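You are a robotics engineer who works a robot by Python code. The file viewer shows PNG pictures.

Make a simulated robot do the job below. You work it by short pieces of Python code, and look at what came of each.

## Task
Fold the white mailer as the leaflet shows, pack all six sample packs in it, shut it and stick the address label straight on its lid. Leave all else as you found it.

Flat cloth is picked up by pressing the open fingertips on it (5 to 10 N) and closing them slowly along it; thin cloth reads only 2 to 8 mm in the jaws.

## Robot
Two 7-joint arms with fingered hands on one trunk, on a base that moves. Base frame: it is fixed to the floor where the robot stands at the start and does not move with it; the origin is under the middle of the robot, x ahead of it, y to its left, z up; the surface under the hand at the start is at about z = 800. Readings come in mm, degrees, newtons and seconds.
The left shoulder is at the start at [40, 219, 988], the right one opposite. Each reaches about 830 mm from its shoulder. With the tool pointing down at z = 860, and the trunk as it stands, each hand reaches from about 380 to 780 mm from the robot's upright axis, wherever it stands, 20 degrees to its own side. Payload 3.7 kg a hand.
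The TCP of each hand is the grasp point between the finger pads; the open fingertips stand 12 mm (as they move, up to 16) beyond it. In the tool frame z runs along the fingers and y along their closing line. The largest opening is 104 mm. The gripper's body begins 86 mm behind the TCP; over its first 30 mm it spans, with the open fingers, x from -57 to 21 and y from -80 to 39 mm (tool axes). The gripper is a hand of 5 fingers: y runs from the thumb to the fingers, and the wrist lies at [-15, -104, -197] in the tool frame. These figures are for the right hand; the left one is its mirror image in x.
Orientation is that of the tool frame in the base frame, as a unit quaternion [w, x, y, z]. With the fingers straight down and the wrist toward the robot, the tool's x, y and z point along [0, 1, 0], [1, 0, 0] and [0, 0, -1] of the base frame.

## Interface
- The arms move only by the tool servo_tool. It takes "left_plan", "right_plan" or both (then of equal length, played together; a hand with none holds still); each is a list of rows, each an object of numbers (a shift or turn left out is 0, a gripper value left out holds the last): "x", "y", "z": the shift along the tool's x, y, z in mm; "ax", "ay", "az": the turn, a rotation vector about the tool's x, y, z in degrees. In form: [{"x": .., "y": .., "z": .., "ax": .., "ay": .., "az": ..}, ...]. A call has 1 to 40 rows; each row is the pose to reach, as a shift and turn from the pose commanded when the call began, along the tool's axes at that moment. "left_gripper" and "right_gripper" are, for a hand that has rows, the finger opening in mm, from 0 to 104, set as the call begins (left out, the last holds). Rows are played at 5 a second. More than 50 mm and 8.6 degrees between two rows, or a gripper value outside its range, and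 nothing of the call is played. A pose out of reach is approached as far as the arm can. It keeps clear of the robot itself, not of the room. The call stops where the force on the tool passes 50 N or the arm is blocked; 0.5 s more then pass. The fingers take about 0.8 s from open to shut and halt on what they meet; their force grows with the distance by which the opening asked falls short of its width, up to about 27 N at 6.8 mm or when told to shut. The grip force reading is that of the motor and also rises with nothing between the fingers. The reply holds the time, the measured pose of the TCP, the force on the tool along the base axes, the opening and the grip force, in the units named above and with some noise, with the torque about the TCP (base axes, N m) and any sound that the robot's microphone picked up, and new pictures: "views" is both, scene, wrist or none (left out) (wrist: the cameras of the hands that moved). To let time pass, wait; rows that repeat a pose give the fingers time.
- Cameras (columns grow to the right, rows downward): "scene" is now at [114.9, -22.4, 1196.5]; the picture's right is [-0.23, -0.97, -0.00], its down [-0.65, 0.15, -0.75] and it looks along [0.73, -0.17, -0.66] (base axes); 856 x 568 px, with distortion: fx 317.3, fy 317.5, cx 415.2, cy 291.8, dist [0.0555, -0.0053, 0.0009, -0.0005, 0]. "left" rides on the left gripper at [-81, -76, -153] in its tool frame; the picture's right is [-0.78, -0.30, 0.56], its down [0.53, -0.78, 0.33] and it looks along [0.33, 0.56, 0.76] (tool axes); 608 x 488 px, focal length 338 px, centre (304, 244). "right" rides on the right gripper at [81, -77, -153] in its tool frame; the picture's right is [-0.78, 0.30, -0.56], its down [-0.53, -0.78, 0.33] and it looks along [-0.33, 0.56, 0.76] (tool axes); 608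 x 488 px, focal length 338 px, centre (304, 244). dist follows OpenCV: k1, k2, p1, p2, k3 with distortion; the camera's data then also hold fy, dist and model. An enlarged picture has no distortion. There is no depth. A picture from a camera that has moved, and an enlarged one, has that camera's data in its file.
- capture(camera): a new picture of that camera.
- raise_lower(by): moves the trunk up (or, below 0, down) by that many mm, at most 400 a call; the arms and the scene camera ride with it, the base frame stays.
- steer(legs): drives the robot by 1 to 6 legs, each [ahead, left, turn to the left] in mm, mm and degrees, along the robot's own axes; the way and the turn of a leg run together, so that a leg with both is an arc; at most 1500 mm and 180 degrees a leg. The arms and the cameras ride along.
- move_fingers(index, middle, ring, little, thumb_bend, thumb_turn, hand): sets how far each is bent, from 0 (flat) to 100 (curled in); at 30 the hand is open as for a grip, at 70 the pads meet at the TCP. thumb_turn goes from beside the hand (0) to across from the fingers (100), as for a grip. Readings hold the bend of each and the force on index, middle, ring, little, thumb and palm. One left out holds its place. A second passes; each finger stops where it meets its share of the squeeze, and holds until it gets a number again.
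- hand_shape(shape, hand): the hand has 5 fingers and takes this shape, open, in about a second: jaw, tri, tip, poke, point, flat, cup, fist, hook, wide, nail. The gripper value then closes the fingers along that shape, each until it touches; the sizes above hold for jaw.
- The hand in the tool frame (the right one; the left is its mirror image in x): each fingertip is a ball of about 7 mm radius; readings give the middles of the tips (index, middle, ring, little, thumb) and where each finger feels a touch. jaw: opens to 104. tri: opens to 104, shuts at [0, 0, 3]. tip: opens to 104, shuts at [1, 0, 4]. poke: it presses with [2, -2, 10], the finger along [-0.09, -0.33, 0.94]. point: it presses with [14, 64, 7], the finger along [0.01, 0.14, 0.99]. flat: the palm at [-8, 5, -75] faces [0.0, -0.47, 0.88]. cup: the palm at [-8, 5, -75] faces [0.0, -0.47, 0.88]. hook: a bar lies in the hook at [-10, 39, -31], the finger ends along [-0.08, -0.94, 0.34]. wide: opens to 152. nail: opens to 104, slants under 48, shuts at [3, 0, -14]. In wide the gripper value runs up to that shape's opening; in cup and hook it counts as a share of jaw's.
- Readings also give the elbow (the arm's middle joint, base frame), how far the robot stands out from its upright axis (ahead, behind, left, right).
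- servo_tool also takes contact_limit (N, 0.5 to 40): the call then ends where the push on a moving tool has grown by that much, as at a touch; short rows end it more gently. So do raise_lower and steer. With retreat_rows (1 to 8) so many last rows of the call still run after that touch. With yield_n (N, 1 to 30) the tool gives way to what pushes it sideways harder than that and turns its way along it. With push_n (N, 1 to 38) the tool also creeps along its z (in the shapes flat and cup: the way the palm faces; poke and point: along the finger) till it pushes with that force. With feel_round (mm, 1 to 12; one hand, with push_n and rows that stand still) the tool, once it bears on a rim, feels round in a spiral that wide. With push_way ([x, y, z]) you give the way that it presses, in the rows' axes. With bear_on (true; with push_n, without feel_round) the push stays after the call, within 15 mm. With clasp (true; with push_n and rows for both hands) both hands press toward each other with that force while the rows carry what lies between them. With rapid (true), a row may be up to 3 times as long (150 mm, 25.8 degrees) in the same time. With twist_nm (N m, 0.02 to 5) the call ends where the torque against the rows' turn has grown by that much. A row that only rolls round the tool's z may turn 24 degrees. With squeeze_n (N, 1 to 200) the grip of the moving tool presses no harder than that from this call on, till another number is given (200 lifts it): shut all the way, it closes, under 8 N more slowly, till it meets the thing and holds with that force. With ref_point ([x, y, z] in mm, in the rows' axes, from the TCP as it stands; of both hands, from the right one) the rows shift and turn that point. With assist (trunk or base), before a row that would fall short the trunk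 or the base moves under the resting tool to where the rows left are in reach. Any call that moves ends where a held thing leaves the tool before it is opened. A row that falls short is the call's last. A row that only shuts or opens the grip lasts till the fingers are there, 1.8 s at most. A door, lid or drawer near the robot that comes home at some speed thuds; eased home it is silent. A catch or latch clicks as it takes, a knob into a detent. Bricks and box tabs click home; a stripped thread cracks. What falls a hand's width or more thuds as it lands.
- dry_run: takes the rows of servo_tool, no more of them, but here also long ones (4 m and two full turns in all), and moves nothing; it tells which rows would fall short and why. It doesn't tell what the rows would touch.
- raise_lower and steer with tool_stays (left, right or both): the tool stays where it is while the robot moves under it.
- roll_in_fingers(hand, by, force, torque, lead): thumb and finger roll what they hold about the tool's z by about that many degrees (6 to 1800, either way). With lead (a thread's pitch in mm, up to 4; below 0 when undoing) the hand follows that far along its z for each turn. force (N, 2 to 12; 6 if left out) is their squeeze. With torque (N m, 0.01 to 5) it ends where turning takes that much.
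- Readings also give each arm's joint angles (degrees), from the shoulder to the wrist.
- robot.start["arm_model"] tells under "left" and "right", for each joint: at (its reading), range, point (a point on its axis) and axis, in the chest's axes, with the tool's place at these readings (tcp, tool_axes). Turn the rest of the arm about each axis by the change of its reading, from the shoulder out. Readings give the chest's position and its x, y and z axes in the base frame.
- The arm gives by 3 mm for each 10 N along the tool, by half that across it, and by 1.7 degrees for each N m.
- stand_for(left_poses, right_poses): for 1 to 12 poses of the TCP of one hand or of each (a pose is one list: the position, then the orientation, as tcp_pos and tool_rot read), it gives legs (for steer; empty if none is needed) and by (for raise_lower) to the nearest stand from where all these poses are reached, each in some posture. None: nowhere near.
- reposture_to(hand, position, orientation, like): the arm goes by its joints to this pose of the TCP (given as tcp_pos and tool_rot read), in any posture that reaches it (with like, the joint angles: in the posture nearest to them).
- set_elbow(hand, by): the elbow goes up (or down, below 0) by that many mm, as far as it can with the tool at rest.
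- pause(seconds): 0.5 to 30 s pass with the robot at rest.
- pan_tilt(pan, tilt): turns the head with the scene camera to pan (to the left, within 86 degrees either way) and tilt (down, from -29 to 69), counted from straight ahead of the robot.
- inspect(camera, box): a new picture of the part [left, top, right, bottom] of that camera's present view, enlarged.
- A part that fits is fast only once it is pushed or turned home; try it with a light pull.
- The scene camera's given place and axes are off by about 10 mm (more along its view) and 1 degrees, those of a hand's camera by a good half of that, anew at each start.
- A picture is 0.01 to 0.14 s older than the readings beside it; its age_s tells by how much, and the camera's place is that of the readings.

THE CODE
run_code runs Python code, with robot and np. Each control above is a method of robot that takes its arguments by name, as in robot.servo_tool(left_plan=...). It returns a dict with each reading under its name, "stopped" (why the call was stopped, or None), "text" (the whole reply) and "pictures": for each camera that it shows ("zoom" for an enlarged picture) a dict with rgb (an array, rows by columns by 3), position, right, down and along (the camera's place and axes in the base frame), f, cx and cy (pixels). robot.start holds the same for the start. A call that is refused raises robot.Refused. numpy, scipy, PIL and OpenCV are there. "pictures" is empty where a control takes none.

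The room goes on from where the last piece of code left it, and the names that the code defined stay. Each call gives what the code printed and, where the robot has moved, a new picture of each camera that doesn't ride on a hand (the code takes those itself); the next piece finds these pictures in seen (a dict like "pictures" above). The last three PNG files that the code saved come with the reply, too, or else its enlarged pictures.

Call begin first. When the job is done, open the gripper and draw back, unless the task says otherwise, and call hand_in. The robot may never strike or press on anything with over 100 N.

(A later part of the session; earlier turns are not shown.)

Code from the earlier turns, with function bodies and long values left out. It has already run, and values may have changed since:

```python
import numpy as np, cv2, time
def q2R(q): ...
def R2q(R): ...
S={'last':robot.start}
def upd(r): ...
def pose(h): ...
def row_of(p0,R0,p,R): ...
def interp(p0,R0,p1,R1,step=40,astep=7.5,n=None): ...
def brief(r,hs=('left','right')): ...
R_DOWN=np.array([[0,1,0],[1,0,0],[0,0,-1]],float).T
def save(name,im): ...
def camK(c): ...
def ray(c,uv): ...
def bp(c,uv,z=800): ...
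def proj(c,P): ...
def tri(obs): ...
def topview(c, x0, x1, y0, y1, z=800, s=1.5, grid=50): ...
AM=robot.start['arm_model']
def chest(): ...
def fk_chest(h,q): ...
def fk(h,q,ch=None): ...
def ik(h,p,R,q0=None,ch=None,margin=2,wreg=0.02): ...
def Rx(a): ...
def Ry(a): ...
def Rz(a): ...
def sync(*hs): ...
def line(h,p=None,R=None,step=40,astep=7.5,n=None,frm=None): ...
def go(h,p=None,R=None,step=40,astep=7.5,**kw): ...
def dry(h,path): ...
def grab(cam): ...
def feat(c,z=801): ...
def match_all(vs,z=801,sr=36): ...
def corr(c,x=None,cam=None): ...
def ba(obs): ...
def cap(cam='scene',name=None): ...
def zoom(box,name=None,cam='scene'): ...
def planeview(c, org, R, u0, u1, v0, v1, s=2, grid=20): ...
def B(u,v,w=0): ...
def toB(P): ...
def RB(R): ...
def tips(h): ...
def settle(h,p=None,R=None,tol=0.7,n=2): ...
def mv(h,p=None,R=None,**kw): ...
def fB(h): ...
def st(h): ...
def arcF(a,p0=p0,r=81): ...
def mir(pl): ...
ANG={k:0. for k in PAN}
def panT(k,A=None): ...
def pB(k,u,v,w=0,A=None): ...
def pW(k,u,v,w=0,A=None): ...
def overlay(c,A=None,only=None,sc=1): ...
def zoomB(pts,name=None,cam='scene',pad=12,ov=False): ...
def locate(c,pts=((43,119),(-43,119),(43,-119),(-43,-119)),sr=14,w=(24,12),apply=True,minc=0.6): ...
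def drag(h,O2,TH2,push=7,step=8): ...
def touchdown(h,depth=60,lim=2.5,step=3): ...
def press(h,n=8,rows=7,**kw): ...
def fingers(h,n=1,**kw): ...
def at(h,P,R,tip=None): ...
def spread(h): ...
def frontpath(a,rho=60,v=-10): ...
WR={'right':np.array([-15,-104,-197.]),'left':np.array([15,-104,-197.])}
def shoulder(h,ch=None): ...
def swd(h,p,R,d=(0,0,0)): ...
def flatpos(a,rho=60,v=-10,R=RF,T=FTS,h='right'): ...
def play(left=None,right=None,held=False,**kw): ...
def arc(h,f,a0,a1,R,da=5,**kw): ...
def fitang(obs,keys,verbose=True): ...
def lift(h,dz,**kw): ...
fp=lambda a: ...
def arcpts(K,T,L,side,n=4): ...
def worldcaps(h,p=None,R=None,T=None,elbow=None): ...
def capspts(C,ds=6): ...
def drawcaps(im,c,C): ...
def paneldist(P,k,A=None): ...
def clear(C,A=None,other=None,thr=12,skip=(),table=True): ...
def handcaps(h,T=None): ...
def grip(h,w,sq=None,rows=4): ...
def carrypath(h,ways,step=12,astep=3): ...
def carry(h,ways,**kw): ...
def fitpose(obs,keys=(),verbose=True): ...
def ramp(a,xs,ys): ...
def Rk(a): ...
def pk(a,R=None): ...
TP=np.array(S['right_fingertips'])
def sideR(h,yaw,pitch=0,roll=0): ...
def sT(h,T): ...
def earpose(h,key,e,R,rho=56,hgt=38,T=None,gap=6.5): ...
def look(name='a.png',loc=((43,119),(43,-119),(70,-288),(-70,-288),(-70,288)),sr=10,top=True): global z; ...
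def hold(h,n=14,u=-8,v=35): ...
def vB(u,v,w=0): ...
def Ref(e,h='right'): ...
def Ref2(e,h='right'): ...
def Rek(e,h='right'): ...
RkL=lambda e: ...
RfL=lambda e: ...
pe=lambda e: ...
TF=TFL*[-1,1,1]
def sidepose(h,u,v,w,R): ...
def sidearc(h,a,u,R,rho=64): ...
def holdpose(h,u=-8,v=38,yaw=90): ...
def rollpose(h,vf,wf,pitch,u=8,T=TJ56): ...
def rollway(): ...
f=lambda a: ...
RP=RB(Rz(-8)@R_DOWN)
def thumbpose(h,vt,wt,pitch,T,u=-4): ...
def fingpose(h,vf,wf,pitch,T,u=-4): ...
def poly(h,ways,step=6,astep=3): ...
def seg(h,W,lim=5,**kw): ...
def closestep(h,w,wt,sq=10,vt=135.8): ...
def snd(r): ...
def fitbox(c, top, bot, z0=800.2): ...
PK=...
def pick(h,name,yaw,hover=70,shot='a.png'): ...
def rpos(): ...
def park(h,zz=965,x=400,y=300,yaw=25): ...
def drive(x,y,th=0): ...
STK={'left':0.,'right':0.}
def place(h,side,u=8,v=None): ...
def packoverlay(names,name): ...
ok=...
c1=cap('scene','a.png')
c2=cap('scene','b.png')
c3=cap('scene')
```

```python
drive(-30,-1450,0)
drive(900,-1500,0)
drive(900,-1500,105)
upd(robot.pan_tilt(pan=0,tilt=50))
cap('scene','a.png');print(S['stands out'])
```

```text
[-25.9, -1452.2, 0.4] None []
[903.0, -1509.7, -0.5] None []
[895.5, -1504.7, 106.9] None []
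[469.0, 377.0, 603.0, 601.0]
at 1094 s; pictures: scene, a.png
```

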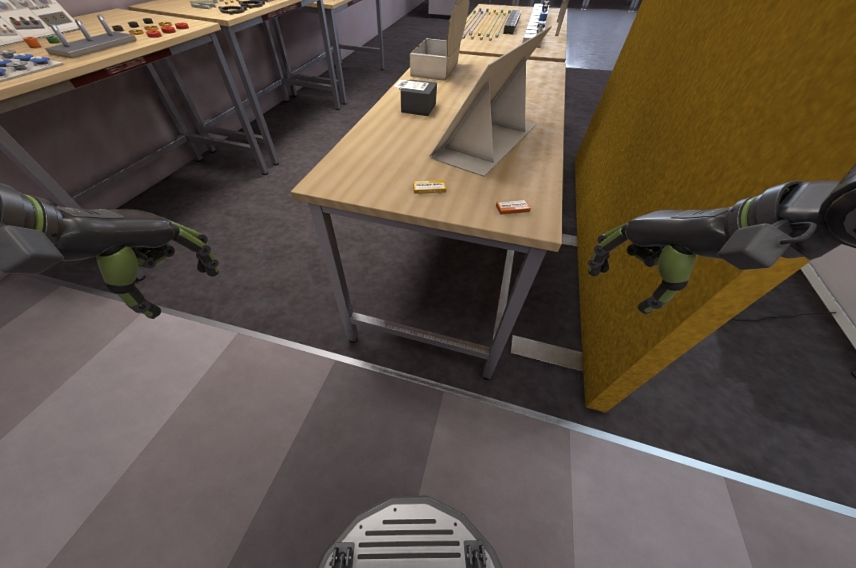

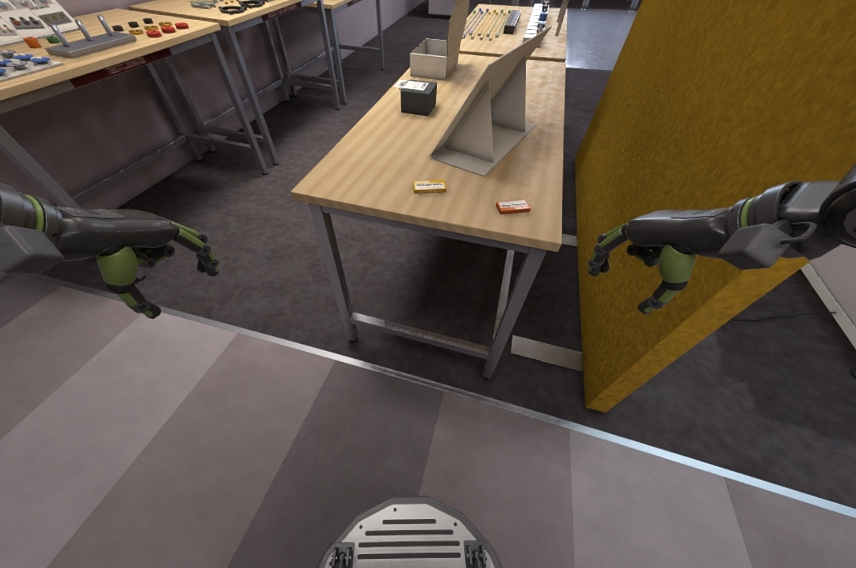

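```python
c=cap('scene')
print('partition',bp(c,np.array([[586,405],[605,413],[576,160]]),0))
print('foot',bp(c,np.array([[512,352],[583,370]]),0))
print('leaflet base',bp(c,np.array([[431,155],[485,176],[535,125]]),802))
print('base nose',bp(c,np.array([[410,498]]),250),S['stands out'])
z=zoom([385,60,450,125],'a.png'); ZL0=z
```

```text
partition [[1413.34 -726.86    0.  ]
 [1482.72 -738.47    0.  ]
 [1442.85 1362.77    0.  ]]
foot [[1106.85 -566.81    0.  ]
 [1411.47 -567.33    0.  ]]
leaflet base [[ 647.77 -434.55  802.  ]
 [ 830.68 -509.68  802.  ]
 [ 953.85 -120.42  802.  ]]
base nose [[  824.57 -1266.51   250.  ]] [469.0, 377.0, 603.0, 601.0]
at 1094 s; pictures: a.png
```

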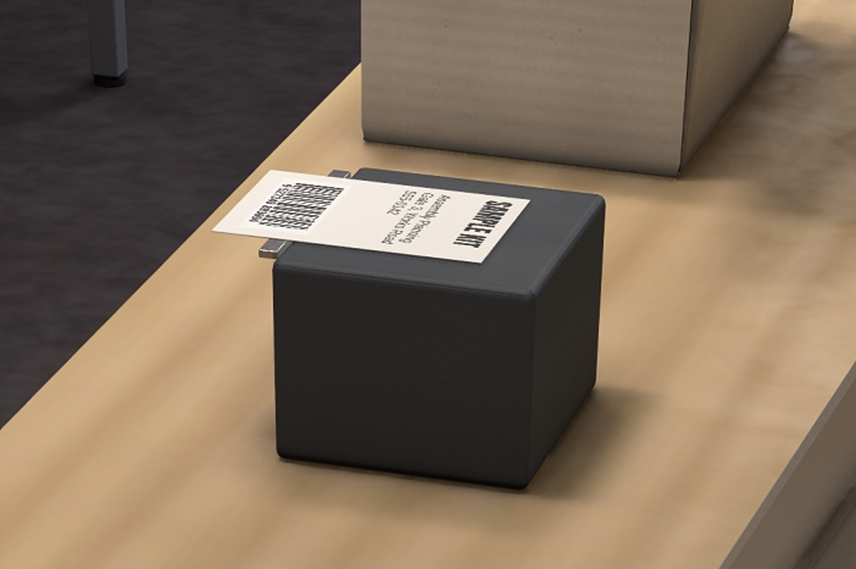

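```python
drive(870,-1125,105)
z=packoverlay(['yellow'],'a.png');zy=z
z=packoverlay(['orange'],'b.png');zo=z
```

```text
[878.7, -1132.0, 105.0] None []
at 1097 s; pictures: scene, a.png, b.png
```

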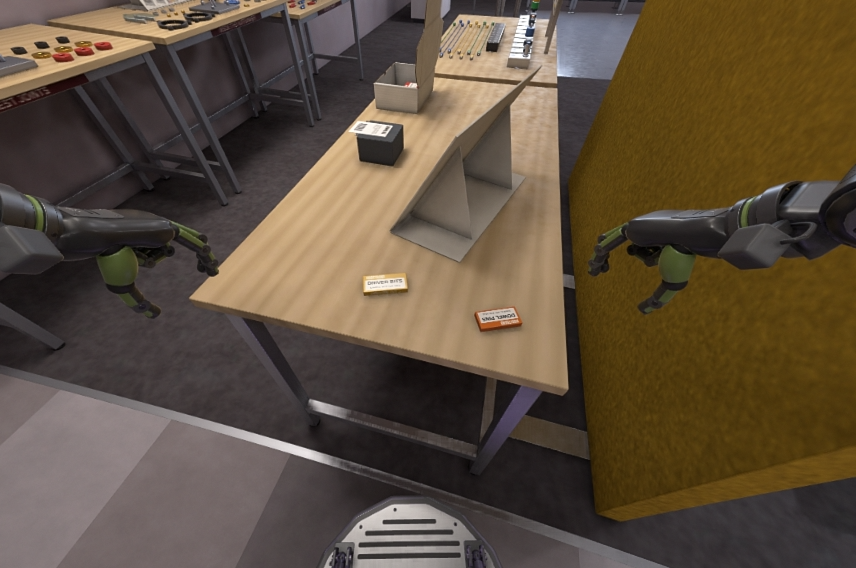

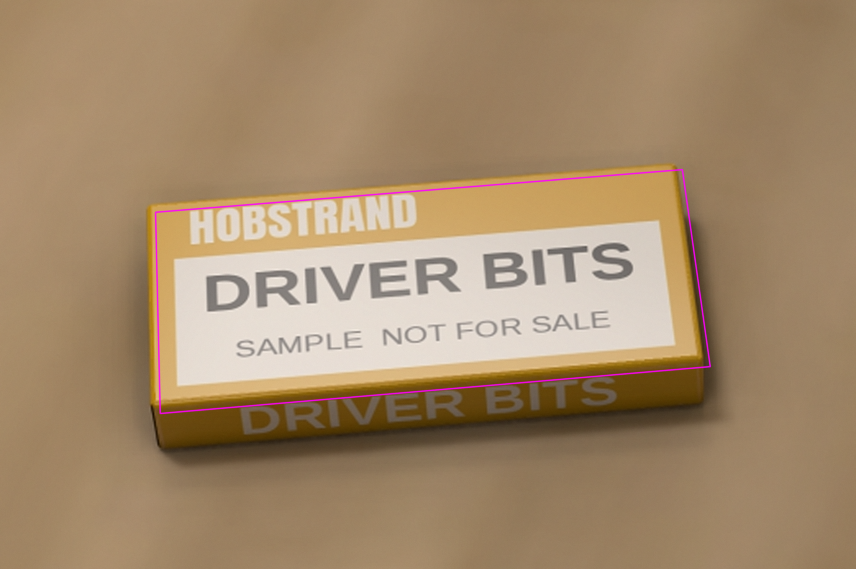

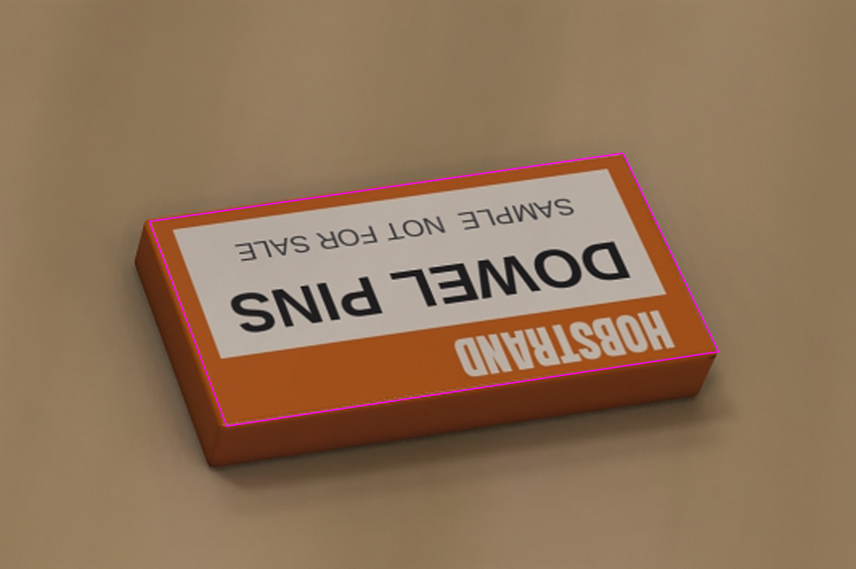

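```python
ky=fitbox(zy,np.array([[147,205],[680,164],[706,358],[152,404]]),{3:(158,448),2:(703,403)});print(ky)
if abs(ky['c']-PK['yellow']['c']).max()<5: PK['yellow']=ky
ZL1=zoom([340,110,420,175],'b.png')
print(dry('left',line('left',np.array([*PK['yellow']['c'],812]),Rz(111)@R_DOWN)))
print(dry('right',line('right',np.array([*PK['orange']['c'],812]),Rz(115)@R_DOWN)))
```

```text
{'c': array([ 689.08, -616.92]), 'th': np.float64(20.90626330132457), 'L': np.float64(90.11714613375763), 'W': np.float64(44.03223160867688), 'H': np.float64(11.324080928535642), 'res': np.float64(2.362038367091145)}
every row is in reach
left fingertips at the last pose, as now bent (base frame): [[683.0, -577.0, 807.0], [667.0, -582.0, 807.0], [668.0, -633.0, 866.0], [659.0, -638.0, 873.0], [704.0, -656.0, 808.0]]
{'stopped': None, 'text': 'every row is in reach\nleft fingertips at the last pose, as now bent (base frame): [[683.0, -577.0, 807.0], [667.0, -582.0, 807.0], [668.0, -633.0, 866.0], [659.0, -638.0, 873.0], [704.0, -656.0, 808.0]]', 'every row is in reach': '', 'left fingertips at the last pose, as now bent (base frame)': [[683.0, -577.0, 807.0], [667.0, -582.0, 807.0], [668.0, -633.0, 866.0], [659.0, -638.0, 873.0], [704.0, -656.0, 808.0]], 'pictures': {}}
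every row is in reach
right fingertips at the last pose, as now bent (base frame): [[901.0, -616.0, 807.0], [916.0, -609.0, 808.0], [950.0, -643.0, 866.0], [960.0, -639.0, 873.0], [940.0, -683.0, 809.0]]
{'stopped': None, 'text': 'every row is in reach\nright fingertips at the last pose, as now bent (base frame): [[901.0, -616.0, 807.0], [916.0, -609.0, 808.0], [950.0, -643.0, 866.0], [960.0, -639.0, 873.0], [940.0, -683.0, 809.0]]', 'every row is in reach': '', 'right fingertips at the last pose, as now bent (base frame)': [[901.0, -616.0, 807.0], [916.0, -609.0, 808.0], [950.0, -643.0, 866.0], [960.0, -639.0, 873.0], [940.0, -683.0, 809.0]], 'pictures': {}}
at 1097 s; pictures: scene, b.png
```

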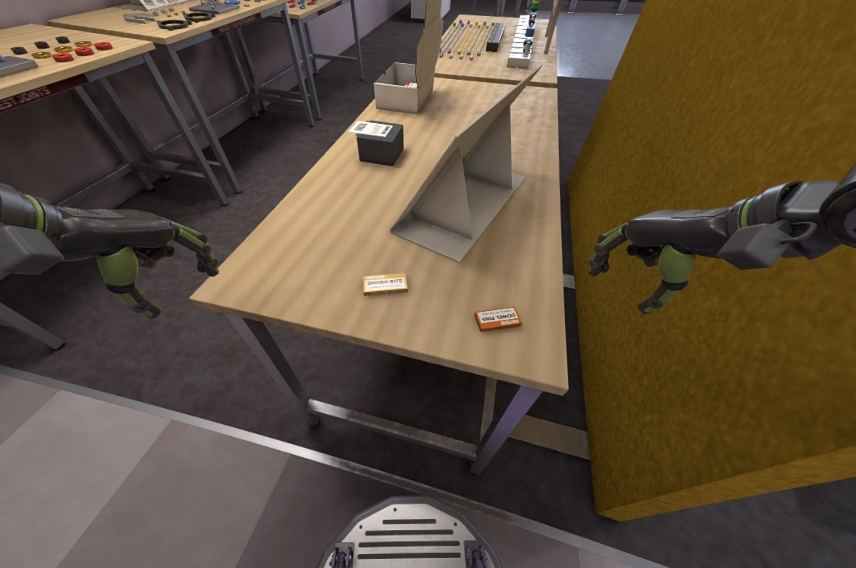

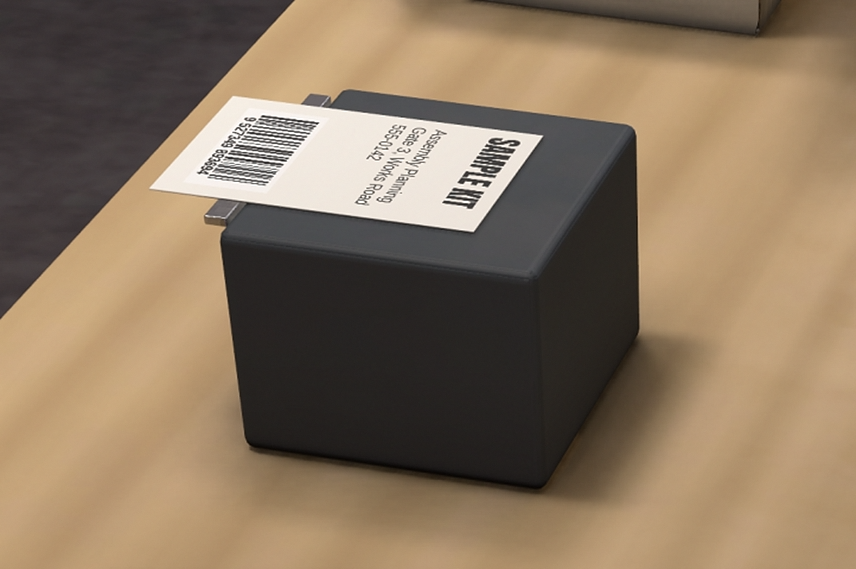

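```python
ok=pick('left','yellow',PK['yellow']['th']+90,shot='a.png')
if ok:
    park('left')
    ok=pick('right','orange',PK['orange']['th']+90,shot='b.png')
    if ok: park('right')
st('left');st('right')
```

```text
left at B [ 239.87 -980.96  139.2 ] q [74.6, 19.8, -64.6, 97.7, 40.7, -100.2, 68.2] elbow [490.7, -884.9, 1037.7] F [0.0, -0.8, -0.6] None
left at B [ 239.54 -979.36   31.2 ] q [64.1, 21.3, -71.0, 96.1, 30.8, -89.4, 71.6] elbow [487.5, -906.0, 983.8] F [-0.6, 0.3, 0.7] None
  !! ["stopped in row 11 (left hand): the force on the tool changed by as much as was asked; the commanded pose now lies on the row's line, as far along as the tool got"]
touch z [ 688.8 -615.1  811. ] [0.0, 0.3, 0.0, 0.0, 0.4, 0.1]
left width 38.2 ff [5.8, 5.8, 0.0, 0.0, 11.7, 0.0] F [0.6, 0.5, 0.9]
yellow W 44.03223160867688 width 38.1 [5.9, 5.8, 0.1, 0.1, 11.7, 0.0] [1.1, 1.0, -0.3] tcp above bottom 11.299999999999955
left at B [   39.3  -1191.47   161.2 ] q [57.4, 84.8, -44.0, 127.3, 84.9, -67.0, 18.5] elbow [340.6, -1183.5, 1093.5] F [0.3, -0.3, -0.6] None
right at B [  474.48 -1005.84   139.5 ] q [92.8, 55.5, -86.6, 125.2, 62.0, -75.6, 63.0] elbow [1269.7, -781.7, 1120.0] F [0.2, -0.5, 0.1] None
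right at B [  476.47 -1005.51    31.2 ] q [78.2, 55.1, -92.3, 123.4, 43.6, -67.0, 68.1] elbow [1269.1, -785.5, 1066.1] F [0.7, -0.4, -0.3] None
  !! ["stopped in row 11 (right hand): the force on the tool changed by as much as was asked; the commanded pose now lies on the row's line, as far along as the tool got"]
touch z [ 925.7 -647.4  812.2] [0.1, 0.4, 0.0, 0.1, 0.0, 0.0]
right width 33.9 ff [6.4, 5.5, 0.0, 0.1, 11.8, 0.0] F [0.4, 0.3, 0.0]
orange W 39.03186054197955 width 33.9 [6.8, 5.2, 0.0, 0.0, 11.8, 0.0] [-0.4, -0.8, -1.2] tcp above bottom 12.899999999999977
right at B [  616.96 -1024.66   162.1 ] q [90.6, 86.0, -79.1, 127.0, 85.9, -63.7, 18.1] elbow [1369.1, -913.6, 1112.9] F [-0.4, 0.2, 0.1] None
left B [   40.8 -1190.1   162.2] F [ 0.5  0.2 -0.8] ff [6.1, 5.9, 0.1, 0.1, 12.0, 0.1] touch [[-8.3, 20.3, 3.4], [9.4, 20.7, 4.1], None, None, [0.2, -25.3, 2.6]]
right B [  617.  -1024.7   162.1] F [-0.4  0.2  0.1] ff [6.2, 6.0, 0.0, 0.0, 12.2, 0.1] touch [[8.6, 17.3, 4.6], [-7.5, 18.5, 4.7], None, None, [1.6, -22.9, 3.2]]
at 1132 s; pictures: scene, a.png, b.png
```

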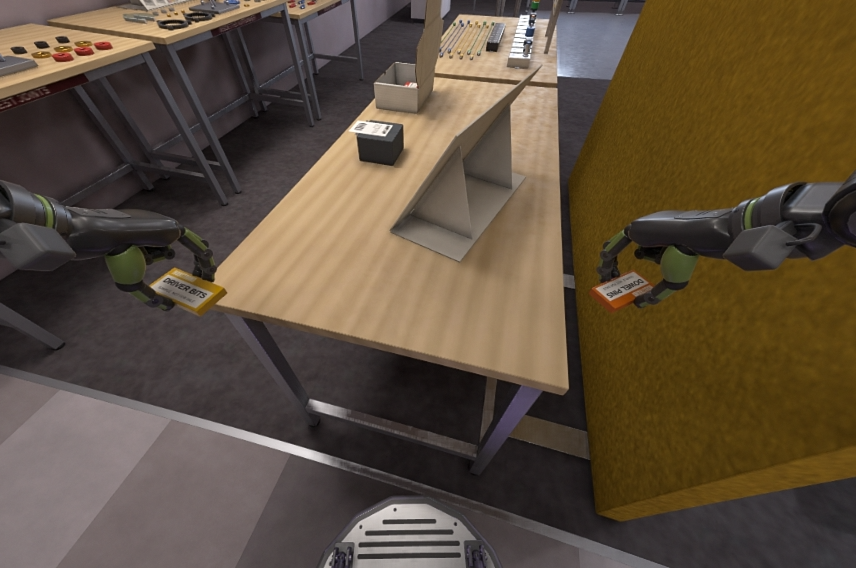

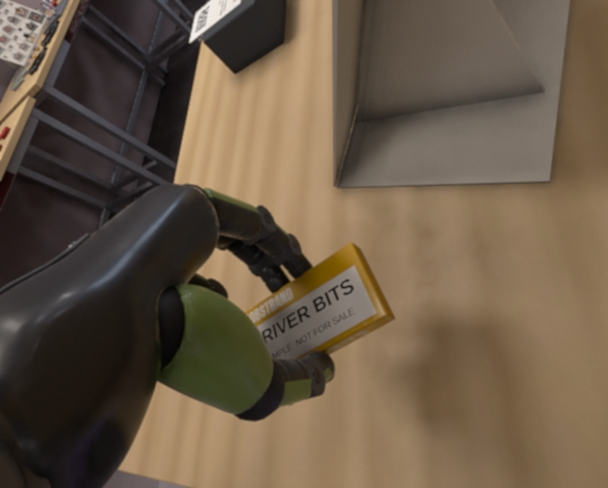

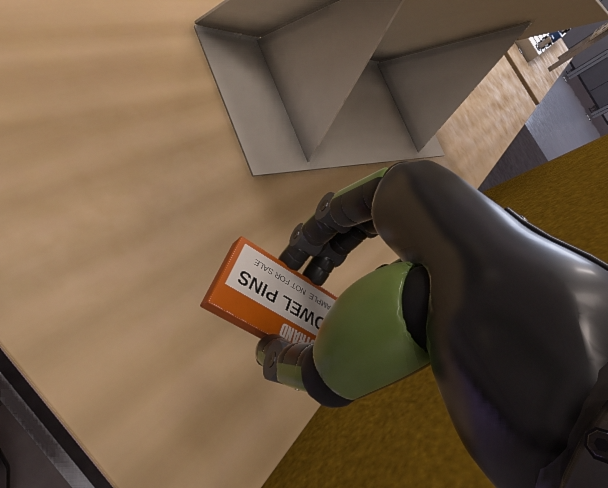

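```python
for wp in [(900,-1500,105),(900,-1500,0),(-40,-1450,0),(-40,-500,0),(-20,360,0)]:
    r=drive(*wp)
    if r['stopped']: break
st('left');st('right')
z=zoomB([B(-90,-135,0),B(-90,135,0),B(90,135,90),B(90,-135,90),B(-90,135,90),B(-90,-135,90)],'b.png',ov=True)
```

```text
[897.9, -1495.4, 105.3] None []
[894.2, -1502.9, -4.3] None []
[-46.0, -1479.2, -0.2] None []
[-32.4, -491.8, -1.4] None []
[-34.7, 361.0, 0.7] None []
left B [-113.7  292.6  159.8] F [ 0.  -0.8 -0.7] ff [5.5, 5.9, 0.1, 0.1, 11.3, 0.0] touch [[-8.5, 20.6, 3.4], [8.7, 21.0, 4.2], None, None, [-0.4, -23.9, 2.8]]
right B [ -93.  -305.9  160. ] F [ 0.1 -0.1  0. ] ff [6.4, 5.3, 0.0, 0.0, 11.7, 0.0] touch [[9.4, 16.5, 4.7], [-8.4, 18.8, 3.8], None, None, [-0.3, -23.3, 3.1]]
at 1154 s; pictures: scene, b.png
```

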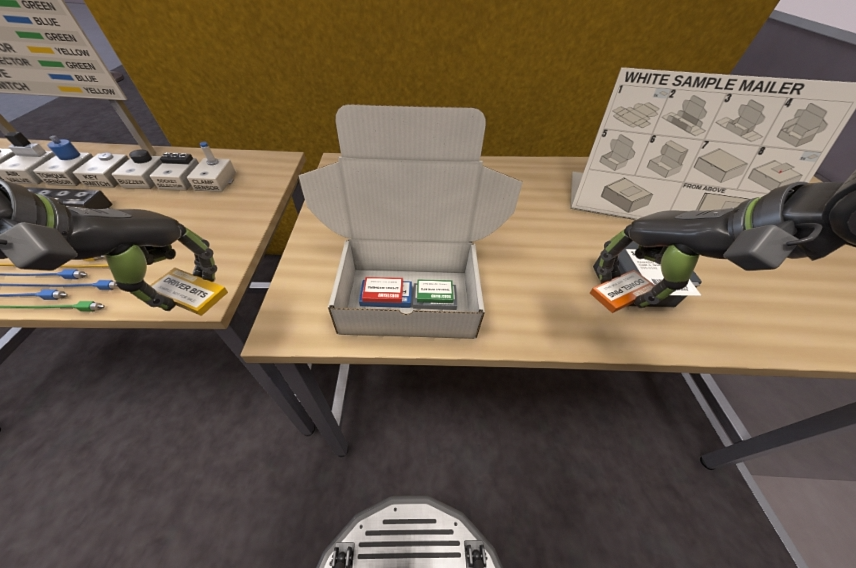

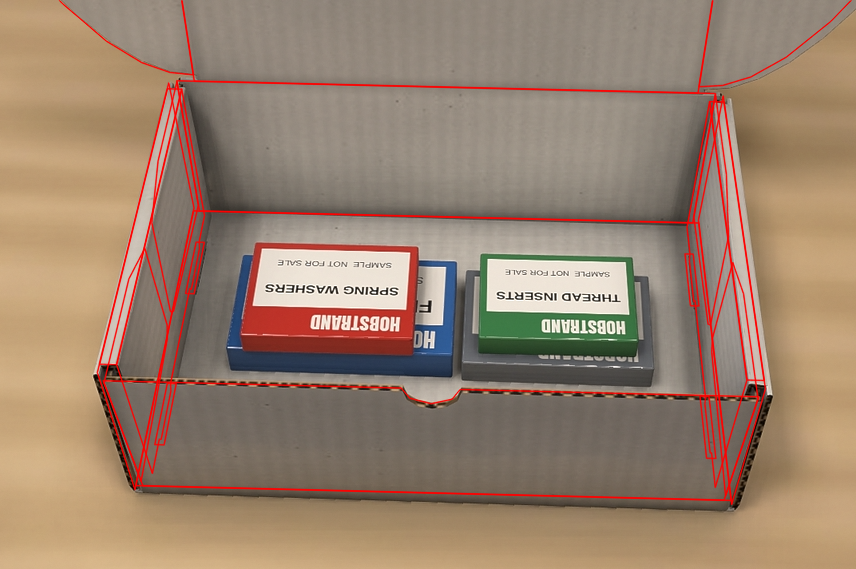

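```python
ok=place('left','left',v=46)
if ok:
    park('left')
    ok=place('right','right',v=-52)
    if ok: park('right')
z=zoomB([B(-90,-135,0),B(-90,135,0),B(90,135,90),B(90,-135,90),B(-90,135,90),B(-90,-135,90)],'b.png',ov=False)
zl=zoom([610,60,856,215],'a.png')
print(STK)
```

```text
clear {}
left at B [  2.76  47.06 151.  ] q [76.0, 24.1, -64.2, 107.5, 46.2, -101.0, 66.5] elbow [291.8, 691.8, 1042.0] F [-0.8, -0.4, -0.9] None
left at B [ 7.49 45.85 56.8 ] q [66.2, 25.7, -70.5, 106.1, 36.2, -90.9, 68.3] elbow [270.0, 702.5, 992.7] F [0.3, -0.1, 0.3] None
  !! ["stopped in row 10 (left hand): the force on the tool changed by as much as was asked; the commanded pose now lies on the row's line, as far along as the tool got"]
set at [ 8.57 46.57 42.2 ] expected 39.51264169690507 [-0.3, -0.3, 1.9]
left width 56.1 ff [0.0, 0.0, 0.1, 0.1, 0.1, 0.0] F [-0.4, -0.4, 0.2]
left at B [-111.64  295.75  163.9 ] q [57.2, 84.8, -43.2, 126.1, 86.2, -67.5, 17.0] elbow [45.3, 891.0, 1094.7] F [-0.2, 0.4, -0.6] None
clear {}
right at B [  3.95 -53.14 149.3 ] q [91.3, 26.8, -84.0, 107.4, 56.4, -90.5, 80.4] elbow [302.8, 15.6, 1119.7] F [0.5, 0.3, 0.1] None
right at B [  8.25 -53.15  55.3 ] q [82.3, 27.0, -91.3, 106.3, 45.0, -82.8, 85.1] elbow [299.8, 14.2, 1069.1] F [0.4, 0.3, -0.7] None
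  !! ["stopped in row 10 (right hand): the force on the tool changed by as much as was asked; the commanded pose now lies on the row's line, as far along as the tool got"]
set at [  7.08 -54.38  39.9 ] expected 38.63483069144182 [-0.1, 0.3, 1.4]
right width 51.3 ff [0.0, 0.0, 0.1, 0.0, 0.0, 0.0] F [-0.8, 0.7, -0.5]
right at B [ -93.33 -304.61  162.3 ] q [85.1, 85.5, -74.2, 127.1, 85.1, -63.9, 18.8] elbow [56.9, -174.5, 1115.5] F [-1.2, 0.0, -0.1] None
{'left': np.float64(39.53672262544076), 'right': np.float64(37.28280832771554)}
at 1189 s; pictures: scene, b.png, a.png
```

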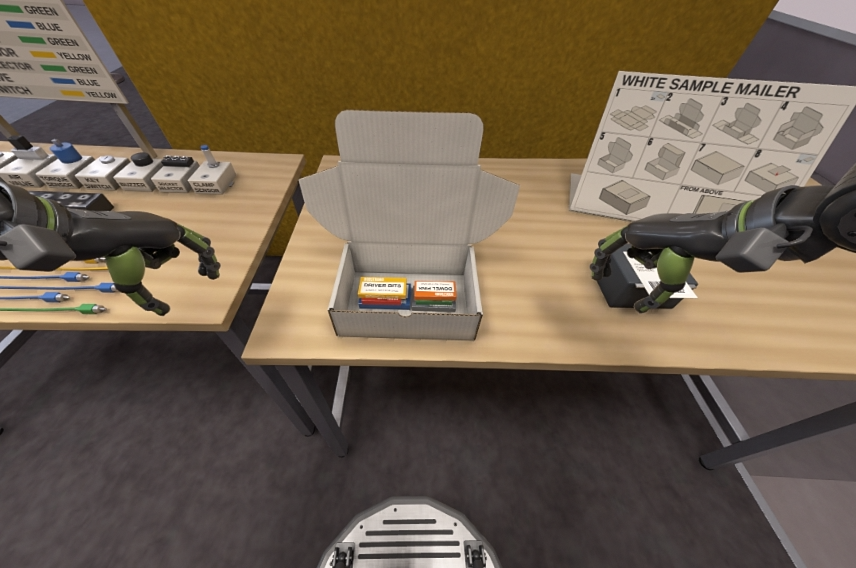

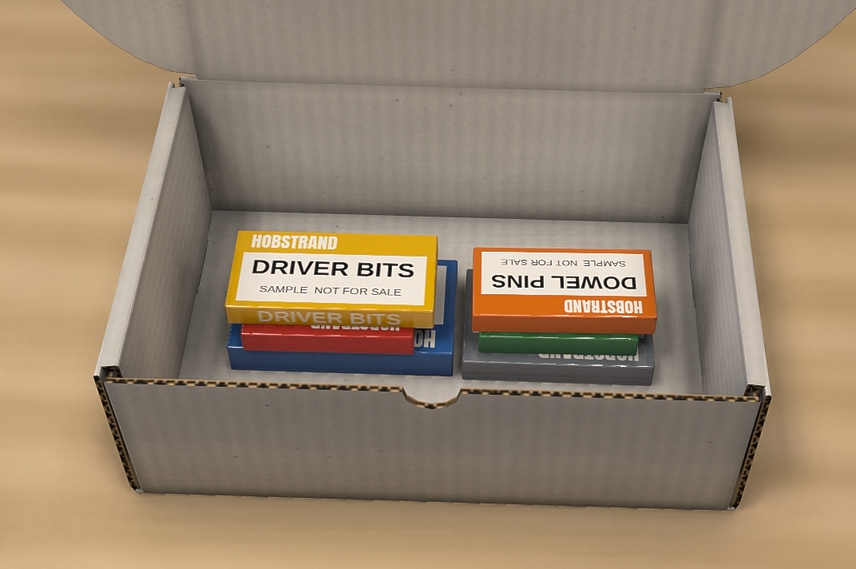

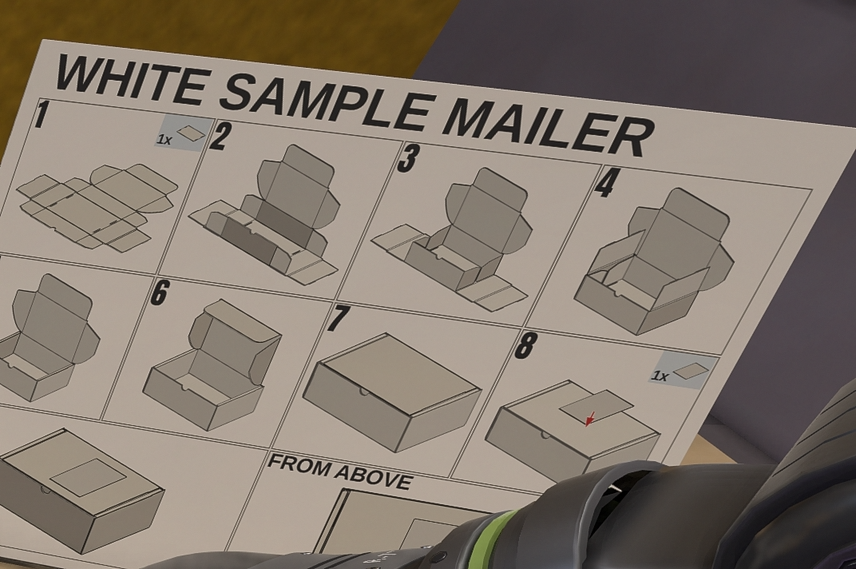

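```python
print(AM['right']['range'],AM['left']['range'],WR,'RP',RP)
def Aw(**k): A=dict(ANG);A.update(k);return A
def chk(h,p,R,T,A=None,other=None,q0=None,thr=12,tag='',skip=()):
    q,e1,e2=ik(h,p,R,q0);el=fk(h,q)[2][3]
    C=worldcaps(h,p,R,T,el)
    print(tag,h,'q',q.round(0),'err %.1f %.1f swd %.0f'%(e1,e2,swd(h,p,R)),clear(C,A,other,thr=thr,skip=skip))
    return q,C
TFl=sT('left',TF)
for yaw,pit in [(25,-50),(35,-55),(45,-55),(35,-45)]:
    R=sideR('left',yaw,pit);p=at('left',pW('lid',160.5+128,5,7),R,TFl[1])
    q,CL_=chk('left',p,R,TFl,Aw(tuck=102),tag=(yaw,pit));print('   wrist',toB(p+R@WR['left']))
R=sideR('left',35,-55);p=at('left',pW('lid',160.5+128,5,7),R,TFl[1]);q,CL_=chk('left',p,R,TFl,Aw(tuck=102))
for yaw,pit in [(20,-20),(30,-25),(30,-10)]:
    R=sideR('right',yaw,pit);q=None
    for ta in [0,30,60,90,102]:
        A=Aw(tuck=ta);p=at('right',pW('tuck',319.5+60,0,-9.3,A),R,TP[0]);q,_=chk('right',p,R,TP,A,CL_,q,tag=(yaw,pit,ta))
```

```text
[[-66.0, 170.0], [-23.0, 147.0], [-147.0, 147.0], [2.0, 144.0], [-164.0, 164.0], [-115.0, 115.0], [-172.0, 172.0]] [[-66.0, 170.0], [-23.0, 147.0], [-147.0, 147.0], [2.0, 144.0], [-164.0, 164.0], [-115.0, 115.0], [-172.0, 172.0]] {'right': array([ -15., -104., -197.]), 'left': array([  15., -104., -197.])} RP [[ 0.47  0.88  0.  ]
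 [ 0.88 -0.47  0.  ]
 [ 0.    0.   -1.  ]]
(25, -50) left q [ 19.  18. -33. 116.  -0. -37.  25.] err 0.0 0.0 swd 357 {('f1tip', 'lid'): 0.0, ('f2tip', 'lid'): -1.8, ('f3tip', 'lid'): 8.7}
   wrist [-153.95  123.45  161.39]
(35, -55) left q [ 20.  22. -30. 109.  28. -21.   3.] err 0.0 0.0 swd 387 {('f1tip', 'lid'): 0.0, ('f2', 'lid'): 8.8, ('f2tip', 'lid'): -6.0, ('f3tip', 'lid'): -2.3}
   wrist [-125.51  161.07  137.95]
(45, -55) left q [ 35.  38. -48. 103.  58.  -7.  -7.] err 0.0 0.0 swd 412 {('f1tip', 'lid'): 0.0, ('f2', 'lid'): 2.8, ('f2tip', 'lid'): -6.5, ('f3', 'lid'): 1.4, ('f3tip', 'lid'): -6.6}
   wrist [-95.14 196.1  137.95]
(35, -45) left q [ 29.  31. -37. 115.  23. -35.  20.] err 0.0 0.0 swd 361 {('f1tip', 'lid'): 0.0, ('f2', 'lid'): 10.6, ('f2tip', 'lid'): -5.5, ('f3tip', 'lid'): 0.5}
   wrist [-132.16  165.73  185.19]
 left q [ 20.  22. -30. 109.  28. -21.   3.] err 0.0 0.0 swd 387 {('f1tip', 'lid'): 0.0, ('f2', 'lid'): 8.8, ('f2tip', 'lid'): -6.0, ('f3tip', 'lid'): -2.3}
(20, -20, 0) right q [ 95.  31. -75. 104.  52. -73.  57.] err 0.0 0.0 swd 408 {('f0', 'tuck'): -7.0, ('f0tip', 'tuck'): -6.6}
(20, -20, 30) right q [ 96.  32. -75. 111.  51. -77.  62.] err 0.0 0.0 swd 380 {('f0', 'tuck'): -0.1, ('f0tip', 'tuck'): -0.0}
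(20, -20, 60) right q [ 94.  34. -76. 118.  49. -79.  66.] err 0.0 0.0 swd 351 {('f0', 'tuck'): 9.1, ('f0tip', 'tuck'): -0.0}
(20, -20, 90) right q [ 92.  35. -77. 122.  45. -80.  70.] err 0.0 0.0 swd 331 {('f0tip', 'tuck'): 0.0}
(20, -20, 102) right q [ 90.  35. -78. 123.  43. -79.  71.] err 0.0 0.0 swd 327 {('f0tip', 'tuck'): 0.0}
(30, -25, 0) right q [ 90.  36. -72. 105.  53. -60.  47.] err 0.0 0.0 swd 403 {('f0', 'tuck'): -7.6, ('f0tip', 'tuck'): -6.8, ('f2', 'tuck'): 11.7}
(30, -25, 30) right q [ 90.  38. -72. 112.  51. -64.  51.] err 0.0 0.0 swd 374 {('f0', 'tuck'): -1.1, ('f0tip', 'tuck'): -0.1, ('f1', 'tuck'): 7.4, ('f2', 'tuck'): 6.5, ('f3', 'tuck'): 8.3}
(30, -25, 60) right q [ 88.  40. -72. 119.  48. -66.  56.] err 0.0 0.0 swd 345 {('f0', 'tuck'): 8.1, ('f0tip', 'tuck'): -0.0, ('f1', 'tuck'): 7.1, ('f2', 'tuck'): 6.8}
(30, -25, 90) right q [ 85.  41. -74. 123.  43. -66.  59.] err 0.0 0.0 swd 325 {('f0tip', 'tuck'): 0.0}
(30, -25, 102) right q [ 83.  42. -74. 124.  40. -66.  60.] err 0.0 0.0 swd 322 {('f0tip', 'tuck'): 0.0}
(30, -10, 0) right q [101.  30. -77.  92.  73. -69.  37.] err 0.0 0.0 swd 453 {('f0', 'tuck'): -5.3, ('f0tip', 'tuck'): -4.0, ('f2', 'tuck'): 12.0}
(30, -10, 30) right q [101.  33. -77. 100.  72. -71.  42.] err 0.0 0.0 swd 424 {('f0', 'tuck'): 3.5, ('f0tip', 'tuck'): -0.0, ('f1', 'tuck'): 9.0, ('f2', 'tuck'): 10.5}
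(30, -10, 60) right q [100.  35. -77. 107.  70. -72.  48.] err 0.0 0.0 swd 394 {('f0tip', 'tuck'): -0.0}
(30, -10, 90) right q [ 98.  37. -79. 113.  66. -71.  52.] err 0.0 0.0 swd 372 {('f0tip', 'tuck'): 0.0}
(30, -10, 102) right q [ 96.  37. -79. 114.  64. -71.  53.] err 0.0 0.0 swd 367 {('f0tip', 'tuck'): 0.0}
at 1189 s; pictures: none, as the robot has not moved
```

```python
upd(robot.hand_shape(shape='flat',hand='left'));upd(robot.hand_shape(shape='point',hand='right'));sync()
print(S['left_fingertips'],S['right_fingertips'])
def chkpath(h,P,T,A=None,other=None,thr=15,every=1,skip=()):
    q=None;worst={};em=0
    for p,R in P[::every]:
        q,e1,e2=ik(h,p,R,q);em=max(em,e1,e2);C=worldcaps(h,p,R,T,fk(h,q)[2][3])
        for k,v in clear(C,A,other,thr=thr,skip=skip).items(): worst[k]=min(worst.get(k,99),v)
    print(h,'ikerr %.1f'%em,'q',q.round(0),worst);return worst
TFl=np.array(S['left_fingertips']);TP=np.array(S['right_fingertips'])
RS=sideR('left',22,-50);pS=at('left',pW('lid',160.5+128,-3,7),RS,TFl[1])
WL=[(pS+vB(-130,150,40),sideR('left',22,-25)),(pS+vB(-70,10,10),RS),(pS+vB(-12,0,0),RS)]
PL=poly('left',WL,step=25,astep=5);w1=chkpath('left',PL,TFl)
RT=sideR('right',25,-12)
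def tuckp(ta,off=0): return at('right',pW('tuck',319.5+60,0,-9.3-off,Aw(tuck=ta)),RT,TP[0])
WR_=[(tuckp(0,16)+vB(-150,-200,50),RT),(tuckp(0,16)+vB(0,0,55),RT),(tuckp(0,16),RT)]
PR=poly('right',WR_,step=25,astep=5);w2=chkpath('right',PR,TP,other=worldcaps('left',pS,RS,TFl))
if min([99]+list(w1.values()))>5 and min([99]+list(w2.values()))>5:
    play(left=PL,quiet=True);settle('left');play(right=PR,quiet=True);settle('right');st('left');st('right')
    print(toB(tips('left')),toB(tips('right'))[0])
    cap('left','a.png');cap('right','b.png')
```

```text
[[-12.2, 95.3, -25.1], [9.8, 106.4, -19.3], [31.7, 97.2, -23.6], [55.5, 74.9, -35.3], [-40.7, 56.3, -46.8]] [[14.5, 63.6, -0.2], [-9.5, -7.8, -51.7], [-24.8, -9.8, -59.7], [-37.0, -10.9, -62.5], [18.2, 33.8, -26.8]]
left ikerr 11.6 q [  71.   37. -100.  119.  -26.  -61.  101.] {('f1tip', 'lid'): 12.0, ('f2tip', 'lid'): 11.9}
right ikerr 0.0 q [ 99.  29. -76.  92.  66. -71.  43.] {('f0tip', 'tuck'): 9.0, ('f1', 'tuck'): -1.8, ('thtip', 'tuck'): 1.8, ('f0', 'tuck'): 5.8, ('f2', 'tuck'): 0.3, ('f3', 'tuck'): 8.7}
at 1192 s; pictures: scene
```

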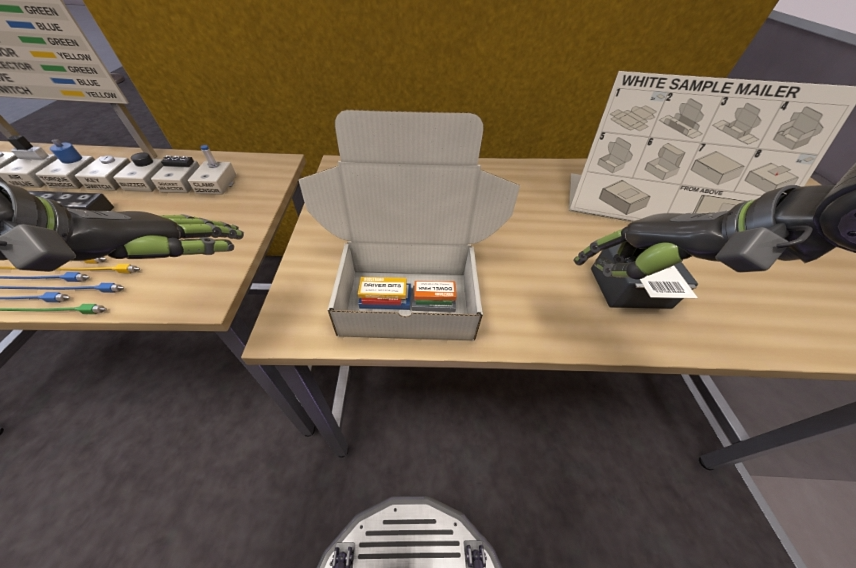

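```python
drive(-110,367,-1)
for yaw,pit,lev,off in [(25,-12,60,16),(25,-12,66,9),(25,0,66,9),(10,0,66,9),(10,-12,66,9),(0,-10,66,9)]:
    RT=sideR('right',yaw,pit);p=at('right',pW('tuck',319.5+lev,0,-9.3-off),RT,TP[0]);chk('right',p,RT,TP,tag=(yaw,pit,lev,off),thr=20)
PL=poly('left',[(pS+vB(-90,130,40),sideR('left',22,-25)),(pS+vB(-50,10,10),RS),(pS+vB(-12,0,0),RS)],step=25,astep=5);w1=chkpath('left',PL,TFl)
print([round(swd('left',*x)) for x in PL])
```

```text
[-108.4, 363.0, -1.0] None []
(25, -12, 60, 16) right q [100.  19. -79.  69.  72. -62.  28.] err 0.0 0.0 swd 527 {('f0', 'tuck'): 5.8, ('f0tip', 'tuck'): 9.0, ('f1', 'tuck'): -1.8, ('f1tip', 'tuck'): 19.0, ('f2', 'tuck'): 0.3, ('f2tip', 'tuck'): 20.0, ('f3', 'tuck'): 8.7, ('f3tip', 'tuck'): 18.1, ('thtip', 'tuck'): 1.8}
(25, -12, 66, 9) right q [101.  20. -79.  70.  72. -63.  29.] err 0.0 0.0 swd 523 {('f0', 'tuck'): 3.6, ('f0tip', 'tuck'): 4.4, ('f1', 'tuck'): 7.3, ('f2', 'tuck'): 9.5, ('f3', 'tuck'): 17.1, ('thtip', 'tuck'): 10.0}
(25, 0, 66, 9) right q [105.  10. -79.  50.  82. -74.  17.] err 0.0 0.0 swd 570 {('f0', 'tuck'): 7.3, ('f0tip', 'tuck'): 7.1, ('f1', 'tuck'): 11.6, ('f2', 'tuck'): 15.7, ('thtip', 'tuck'): 10.9}
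(10, 0, 66, 9) right q [107.   8. -82.  54.  75. -78.  38.] err 0.0 0.0 swd 562 {('f0', 'tuck'): 6.8, ('f0tip', 'tuck'): 6.7, ('f1', 'tuck'): 16.4, ('thtip', 'tuck'): 11.8}
(10, -12, 66, 9) right q [102.  16. -81.  73.  61. -72.  51.] err 0.0 0.0 swd 515 {('f0', 'tuck'): 2.9, ('f0tip', 'tuck'): 3.8, ('f1', 'tuck'): 15.5, ('thtip', 'tuck'): 11.6}
(0, -10, 66, 9) right q [105.  10. -83.  69.  60. -79.  60.] err 0.0 0.0 swd 527 {('f0', 'tuck'): 3.3, ('f0tip', 'tuck'): 4.0, ('f1', 'tuck'): 19.9, ('thtip', 'tuck'): 11.4}
left ikerr 0.0 q [ 37.  25. -50. 104. -15. -38.  56.] {('f1tip', 'lid'): 12.0, ('f2tip', 'lid'): 11.9}
[309, 307, 306, 307, 309, 313, 319, 326, 326, 328, 334, 342, 354, 368, 388, 408]
at 1194 s; pictures: scene
```

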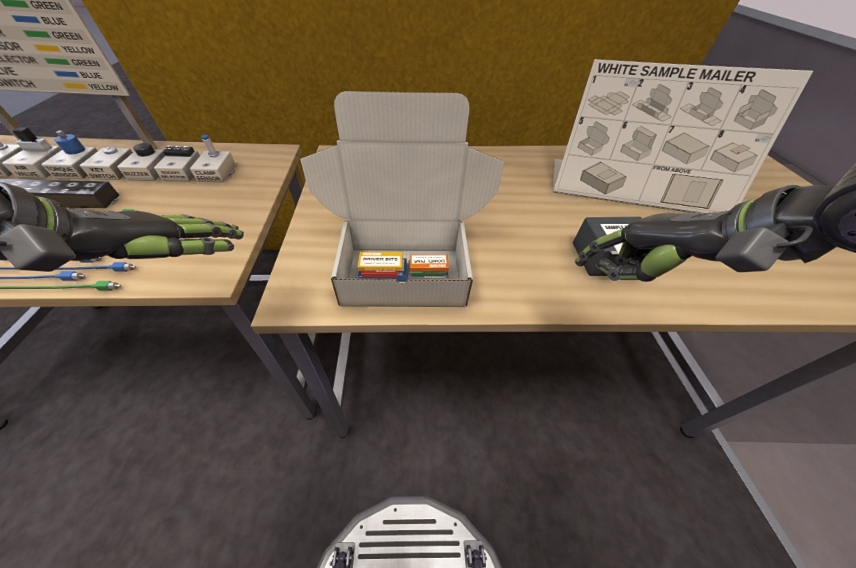

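```python
RT=sideR('right',10,-12)
def tuckp(ta,off=0,lev=65): return at('right',pW('tuck',319.5+lev,0,-9.3-off,Aw(tuck=ta)),RT,TP[0])
WR_=[(tuckp(0,11)+vB(-130,-130,35),RT),(tuckp(0,11)+vB(0,0,38),RT),(tuckp(0,11),RT)]
PR=poly('right',WR_,step=20,astep=5);w2=chkpath('right',PR,TP,other=worldcaps('left',pS,RS,TFl))
if min([99]+list(w1.values()))>5 and min([99]+list(w2.values()))>3:
    play(left=PL,quiet=True);settle('left');play(right=PR[:-2],quiet=True);settle('right');play(right=PR[-2:],quiet=True,contact_limit=2);st('left');st('right')
    print(toB(tips('left')),toB(tips('right'))[0],S['left_joint angles'],S['right_joint angles'])
    cap('left','a.png');cap('right','b.png')
```

```text
right ikerr 0.0 q [100.  15. -78.  73.  59. -74.  49.] {('f0tip', 'tuck'): 5.6, ('f0', 'tuck'): 3.6, ('f1', 'tuck'): 13.2, ('thtip', 'tuck'): 9.4}
left B [ 24.2   8.9 114.8] F [ 0.3  0.7 -0.4] ff [0.0, 0.0, 0.1, 0.0, 0.0, 0.0] touch [[-9.2, 20.0, 3.6], [8.3, 20.8, 4.0], None, None, [-0.4, -24.9, 3.6]]
right B [ 66.  -23.8 286.7] F [-0.2 -0.   0.1] ff [0.0, 0.1, 0.0, 0.0, 0.0, 0.1] touch [[8.2, 16.9, 3.5], [-9.5, 16.5, 4.1], None, None, [0.1, -23.2, 3.0]]
[[ 58.26 -17.69 204.22]
 [ 77.25  -1.64 208.94]
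 [ 76.99  22.09 204.5 ]
 [ 64.4   52.84 194.7 ]
 [  8.95 -28.49 188.21]] [122.65   0.38 299.63] [37.5, 25.9, -50.7, 105.1, -15.5, -38.2, 57.6] [100.1, 15.1, -77.0, 73.6, 58.2, -75.1, 49.4]
at 1208 s; pictures: scene, a.png, b.png
```

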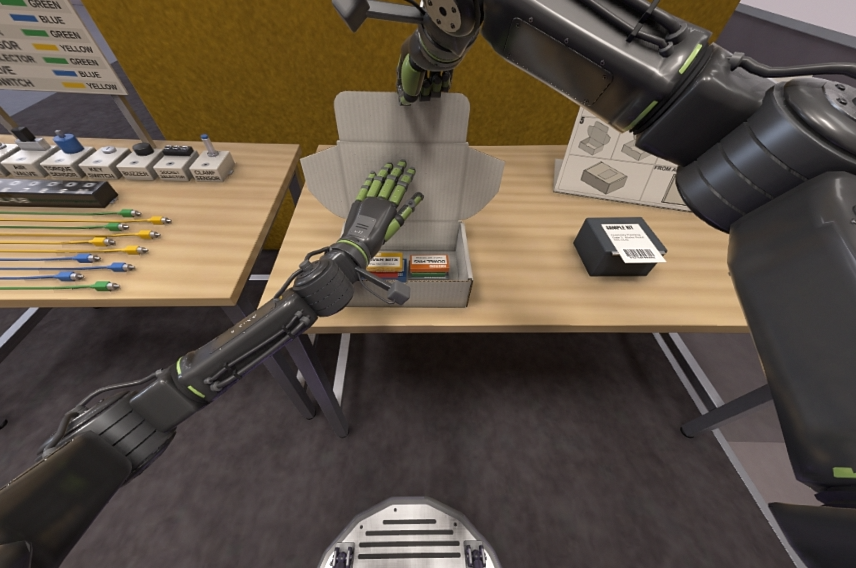

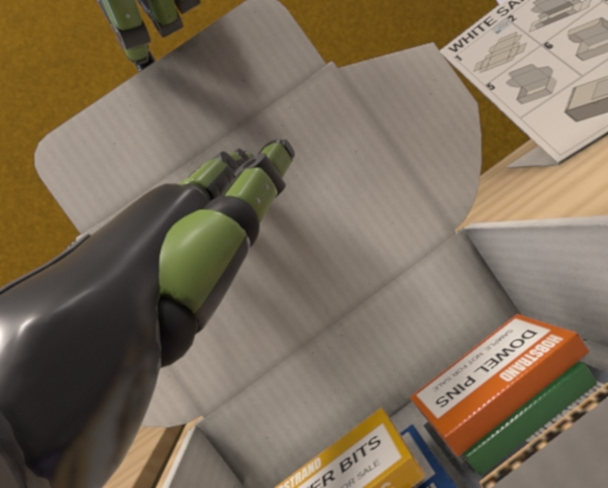

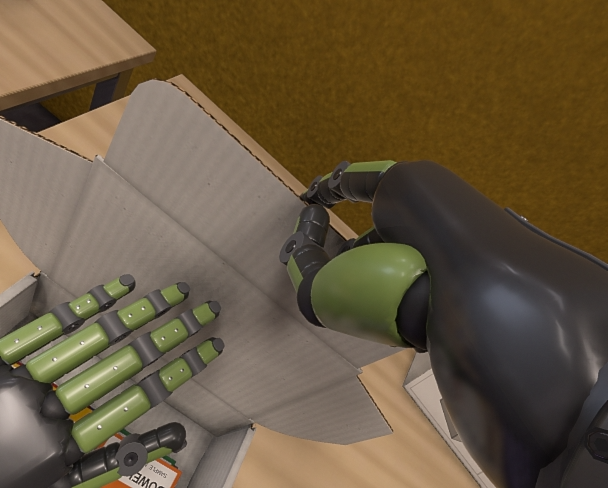

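```python
go('left',pS+vB(-1,0,0),RS,step=4,quiet=True)
go('right',tuckp(0,2),RT,step=4,quiet=True)
arc('right',lambda a:tuckp(a,0,65-a/20),0,55,RT,da=3,contact_limit=6)
st('left');st('right')
c=cap('scene');save('a.png',overlay(c,Aw(tuck=55)));c=cap('left');save('b.png',overlay(c,Aw(tuck=55),only=['lid','tuck','wL','wR','K']))
```

```text
55 meanF [ 2.6  -0.12  4.4 ] ff [4.6, 0.0, 0.0, 0.0, 0.0, 0.0] None
left B [ 33.1   7.4 115. ] F [-4.7  0.3 -1.2] ff [0.0, 1.4, 3.5, 0.0, 0.0, 0.1] touch [None, [16.1, 115.1, -19.8], [36.1, 105.4, -22.8], None, None]
right B [  0.4 -25.  273.6] F [2.4 1.2 3.7] ff [4.6, 0.0, 0.0, 0.0, 0.0, 0.0] touch [[14.4, 58.2, 1.7], None, None, None, None]
at 1216 s; pictures: scene, a.png, b.png
```

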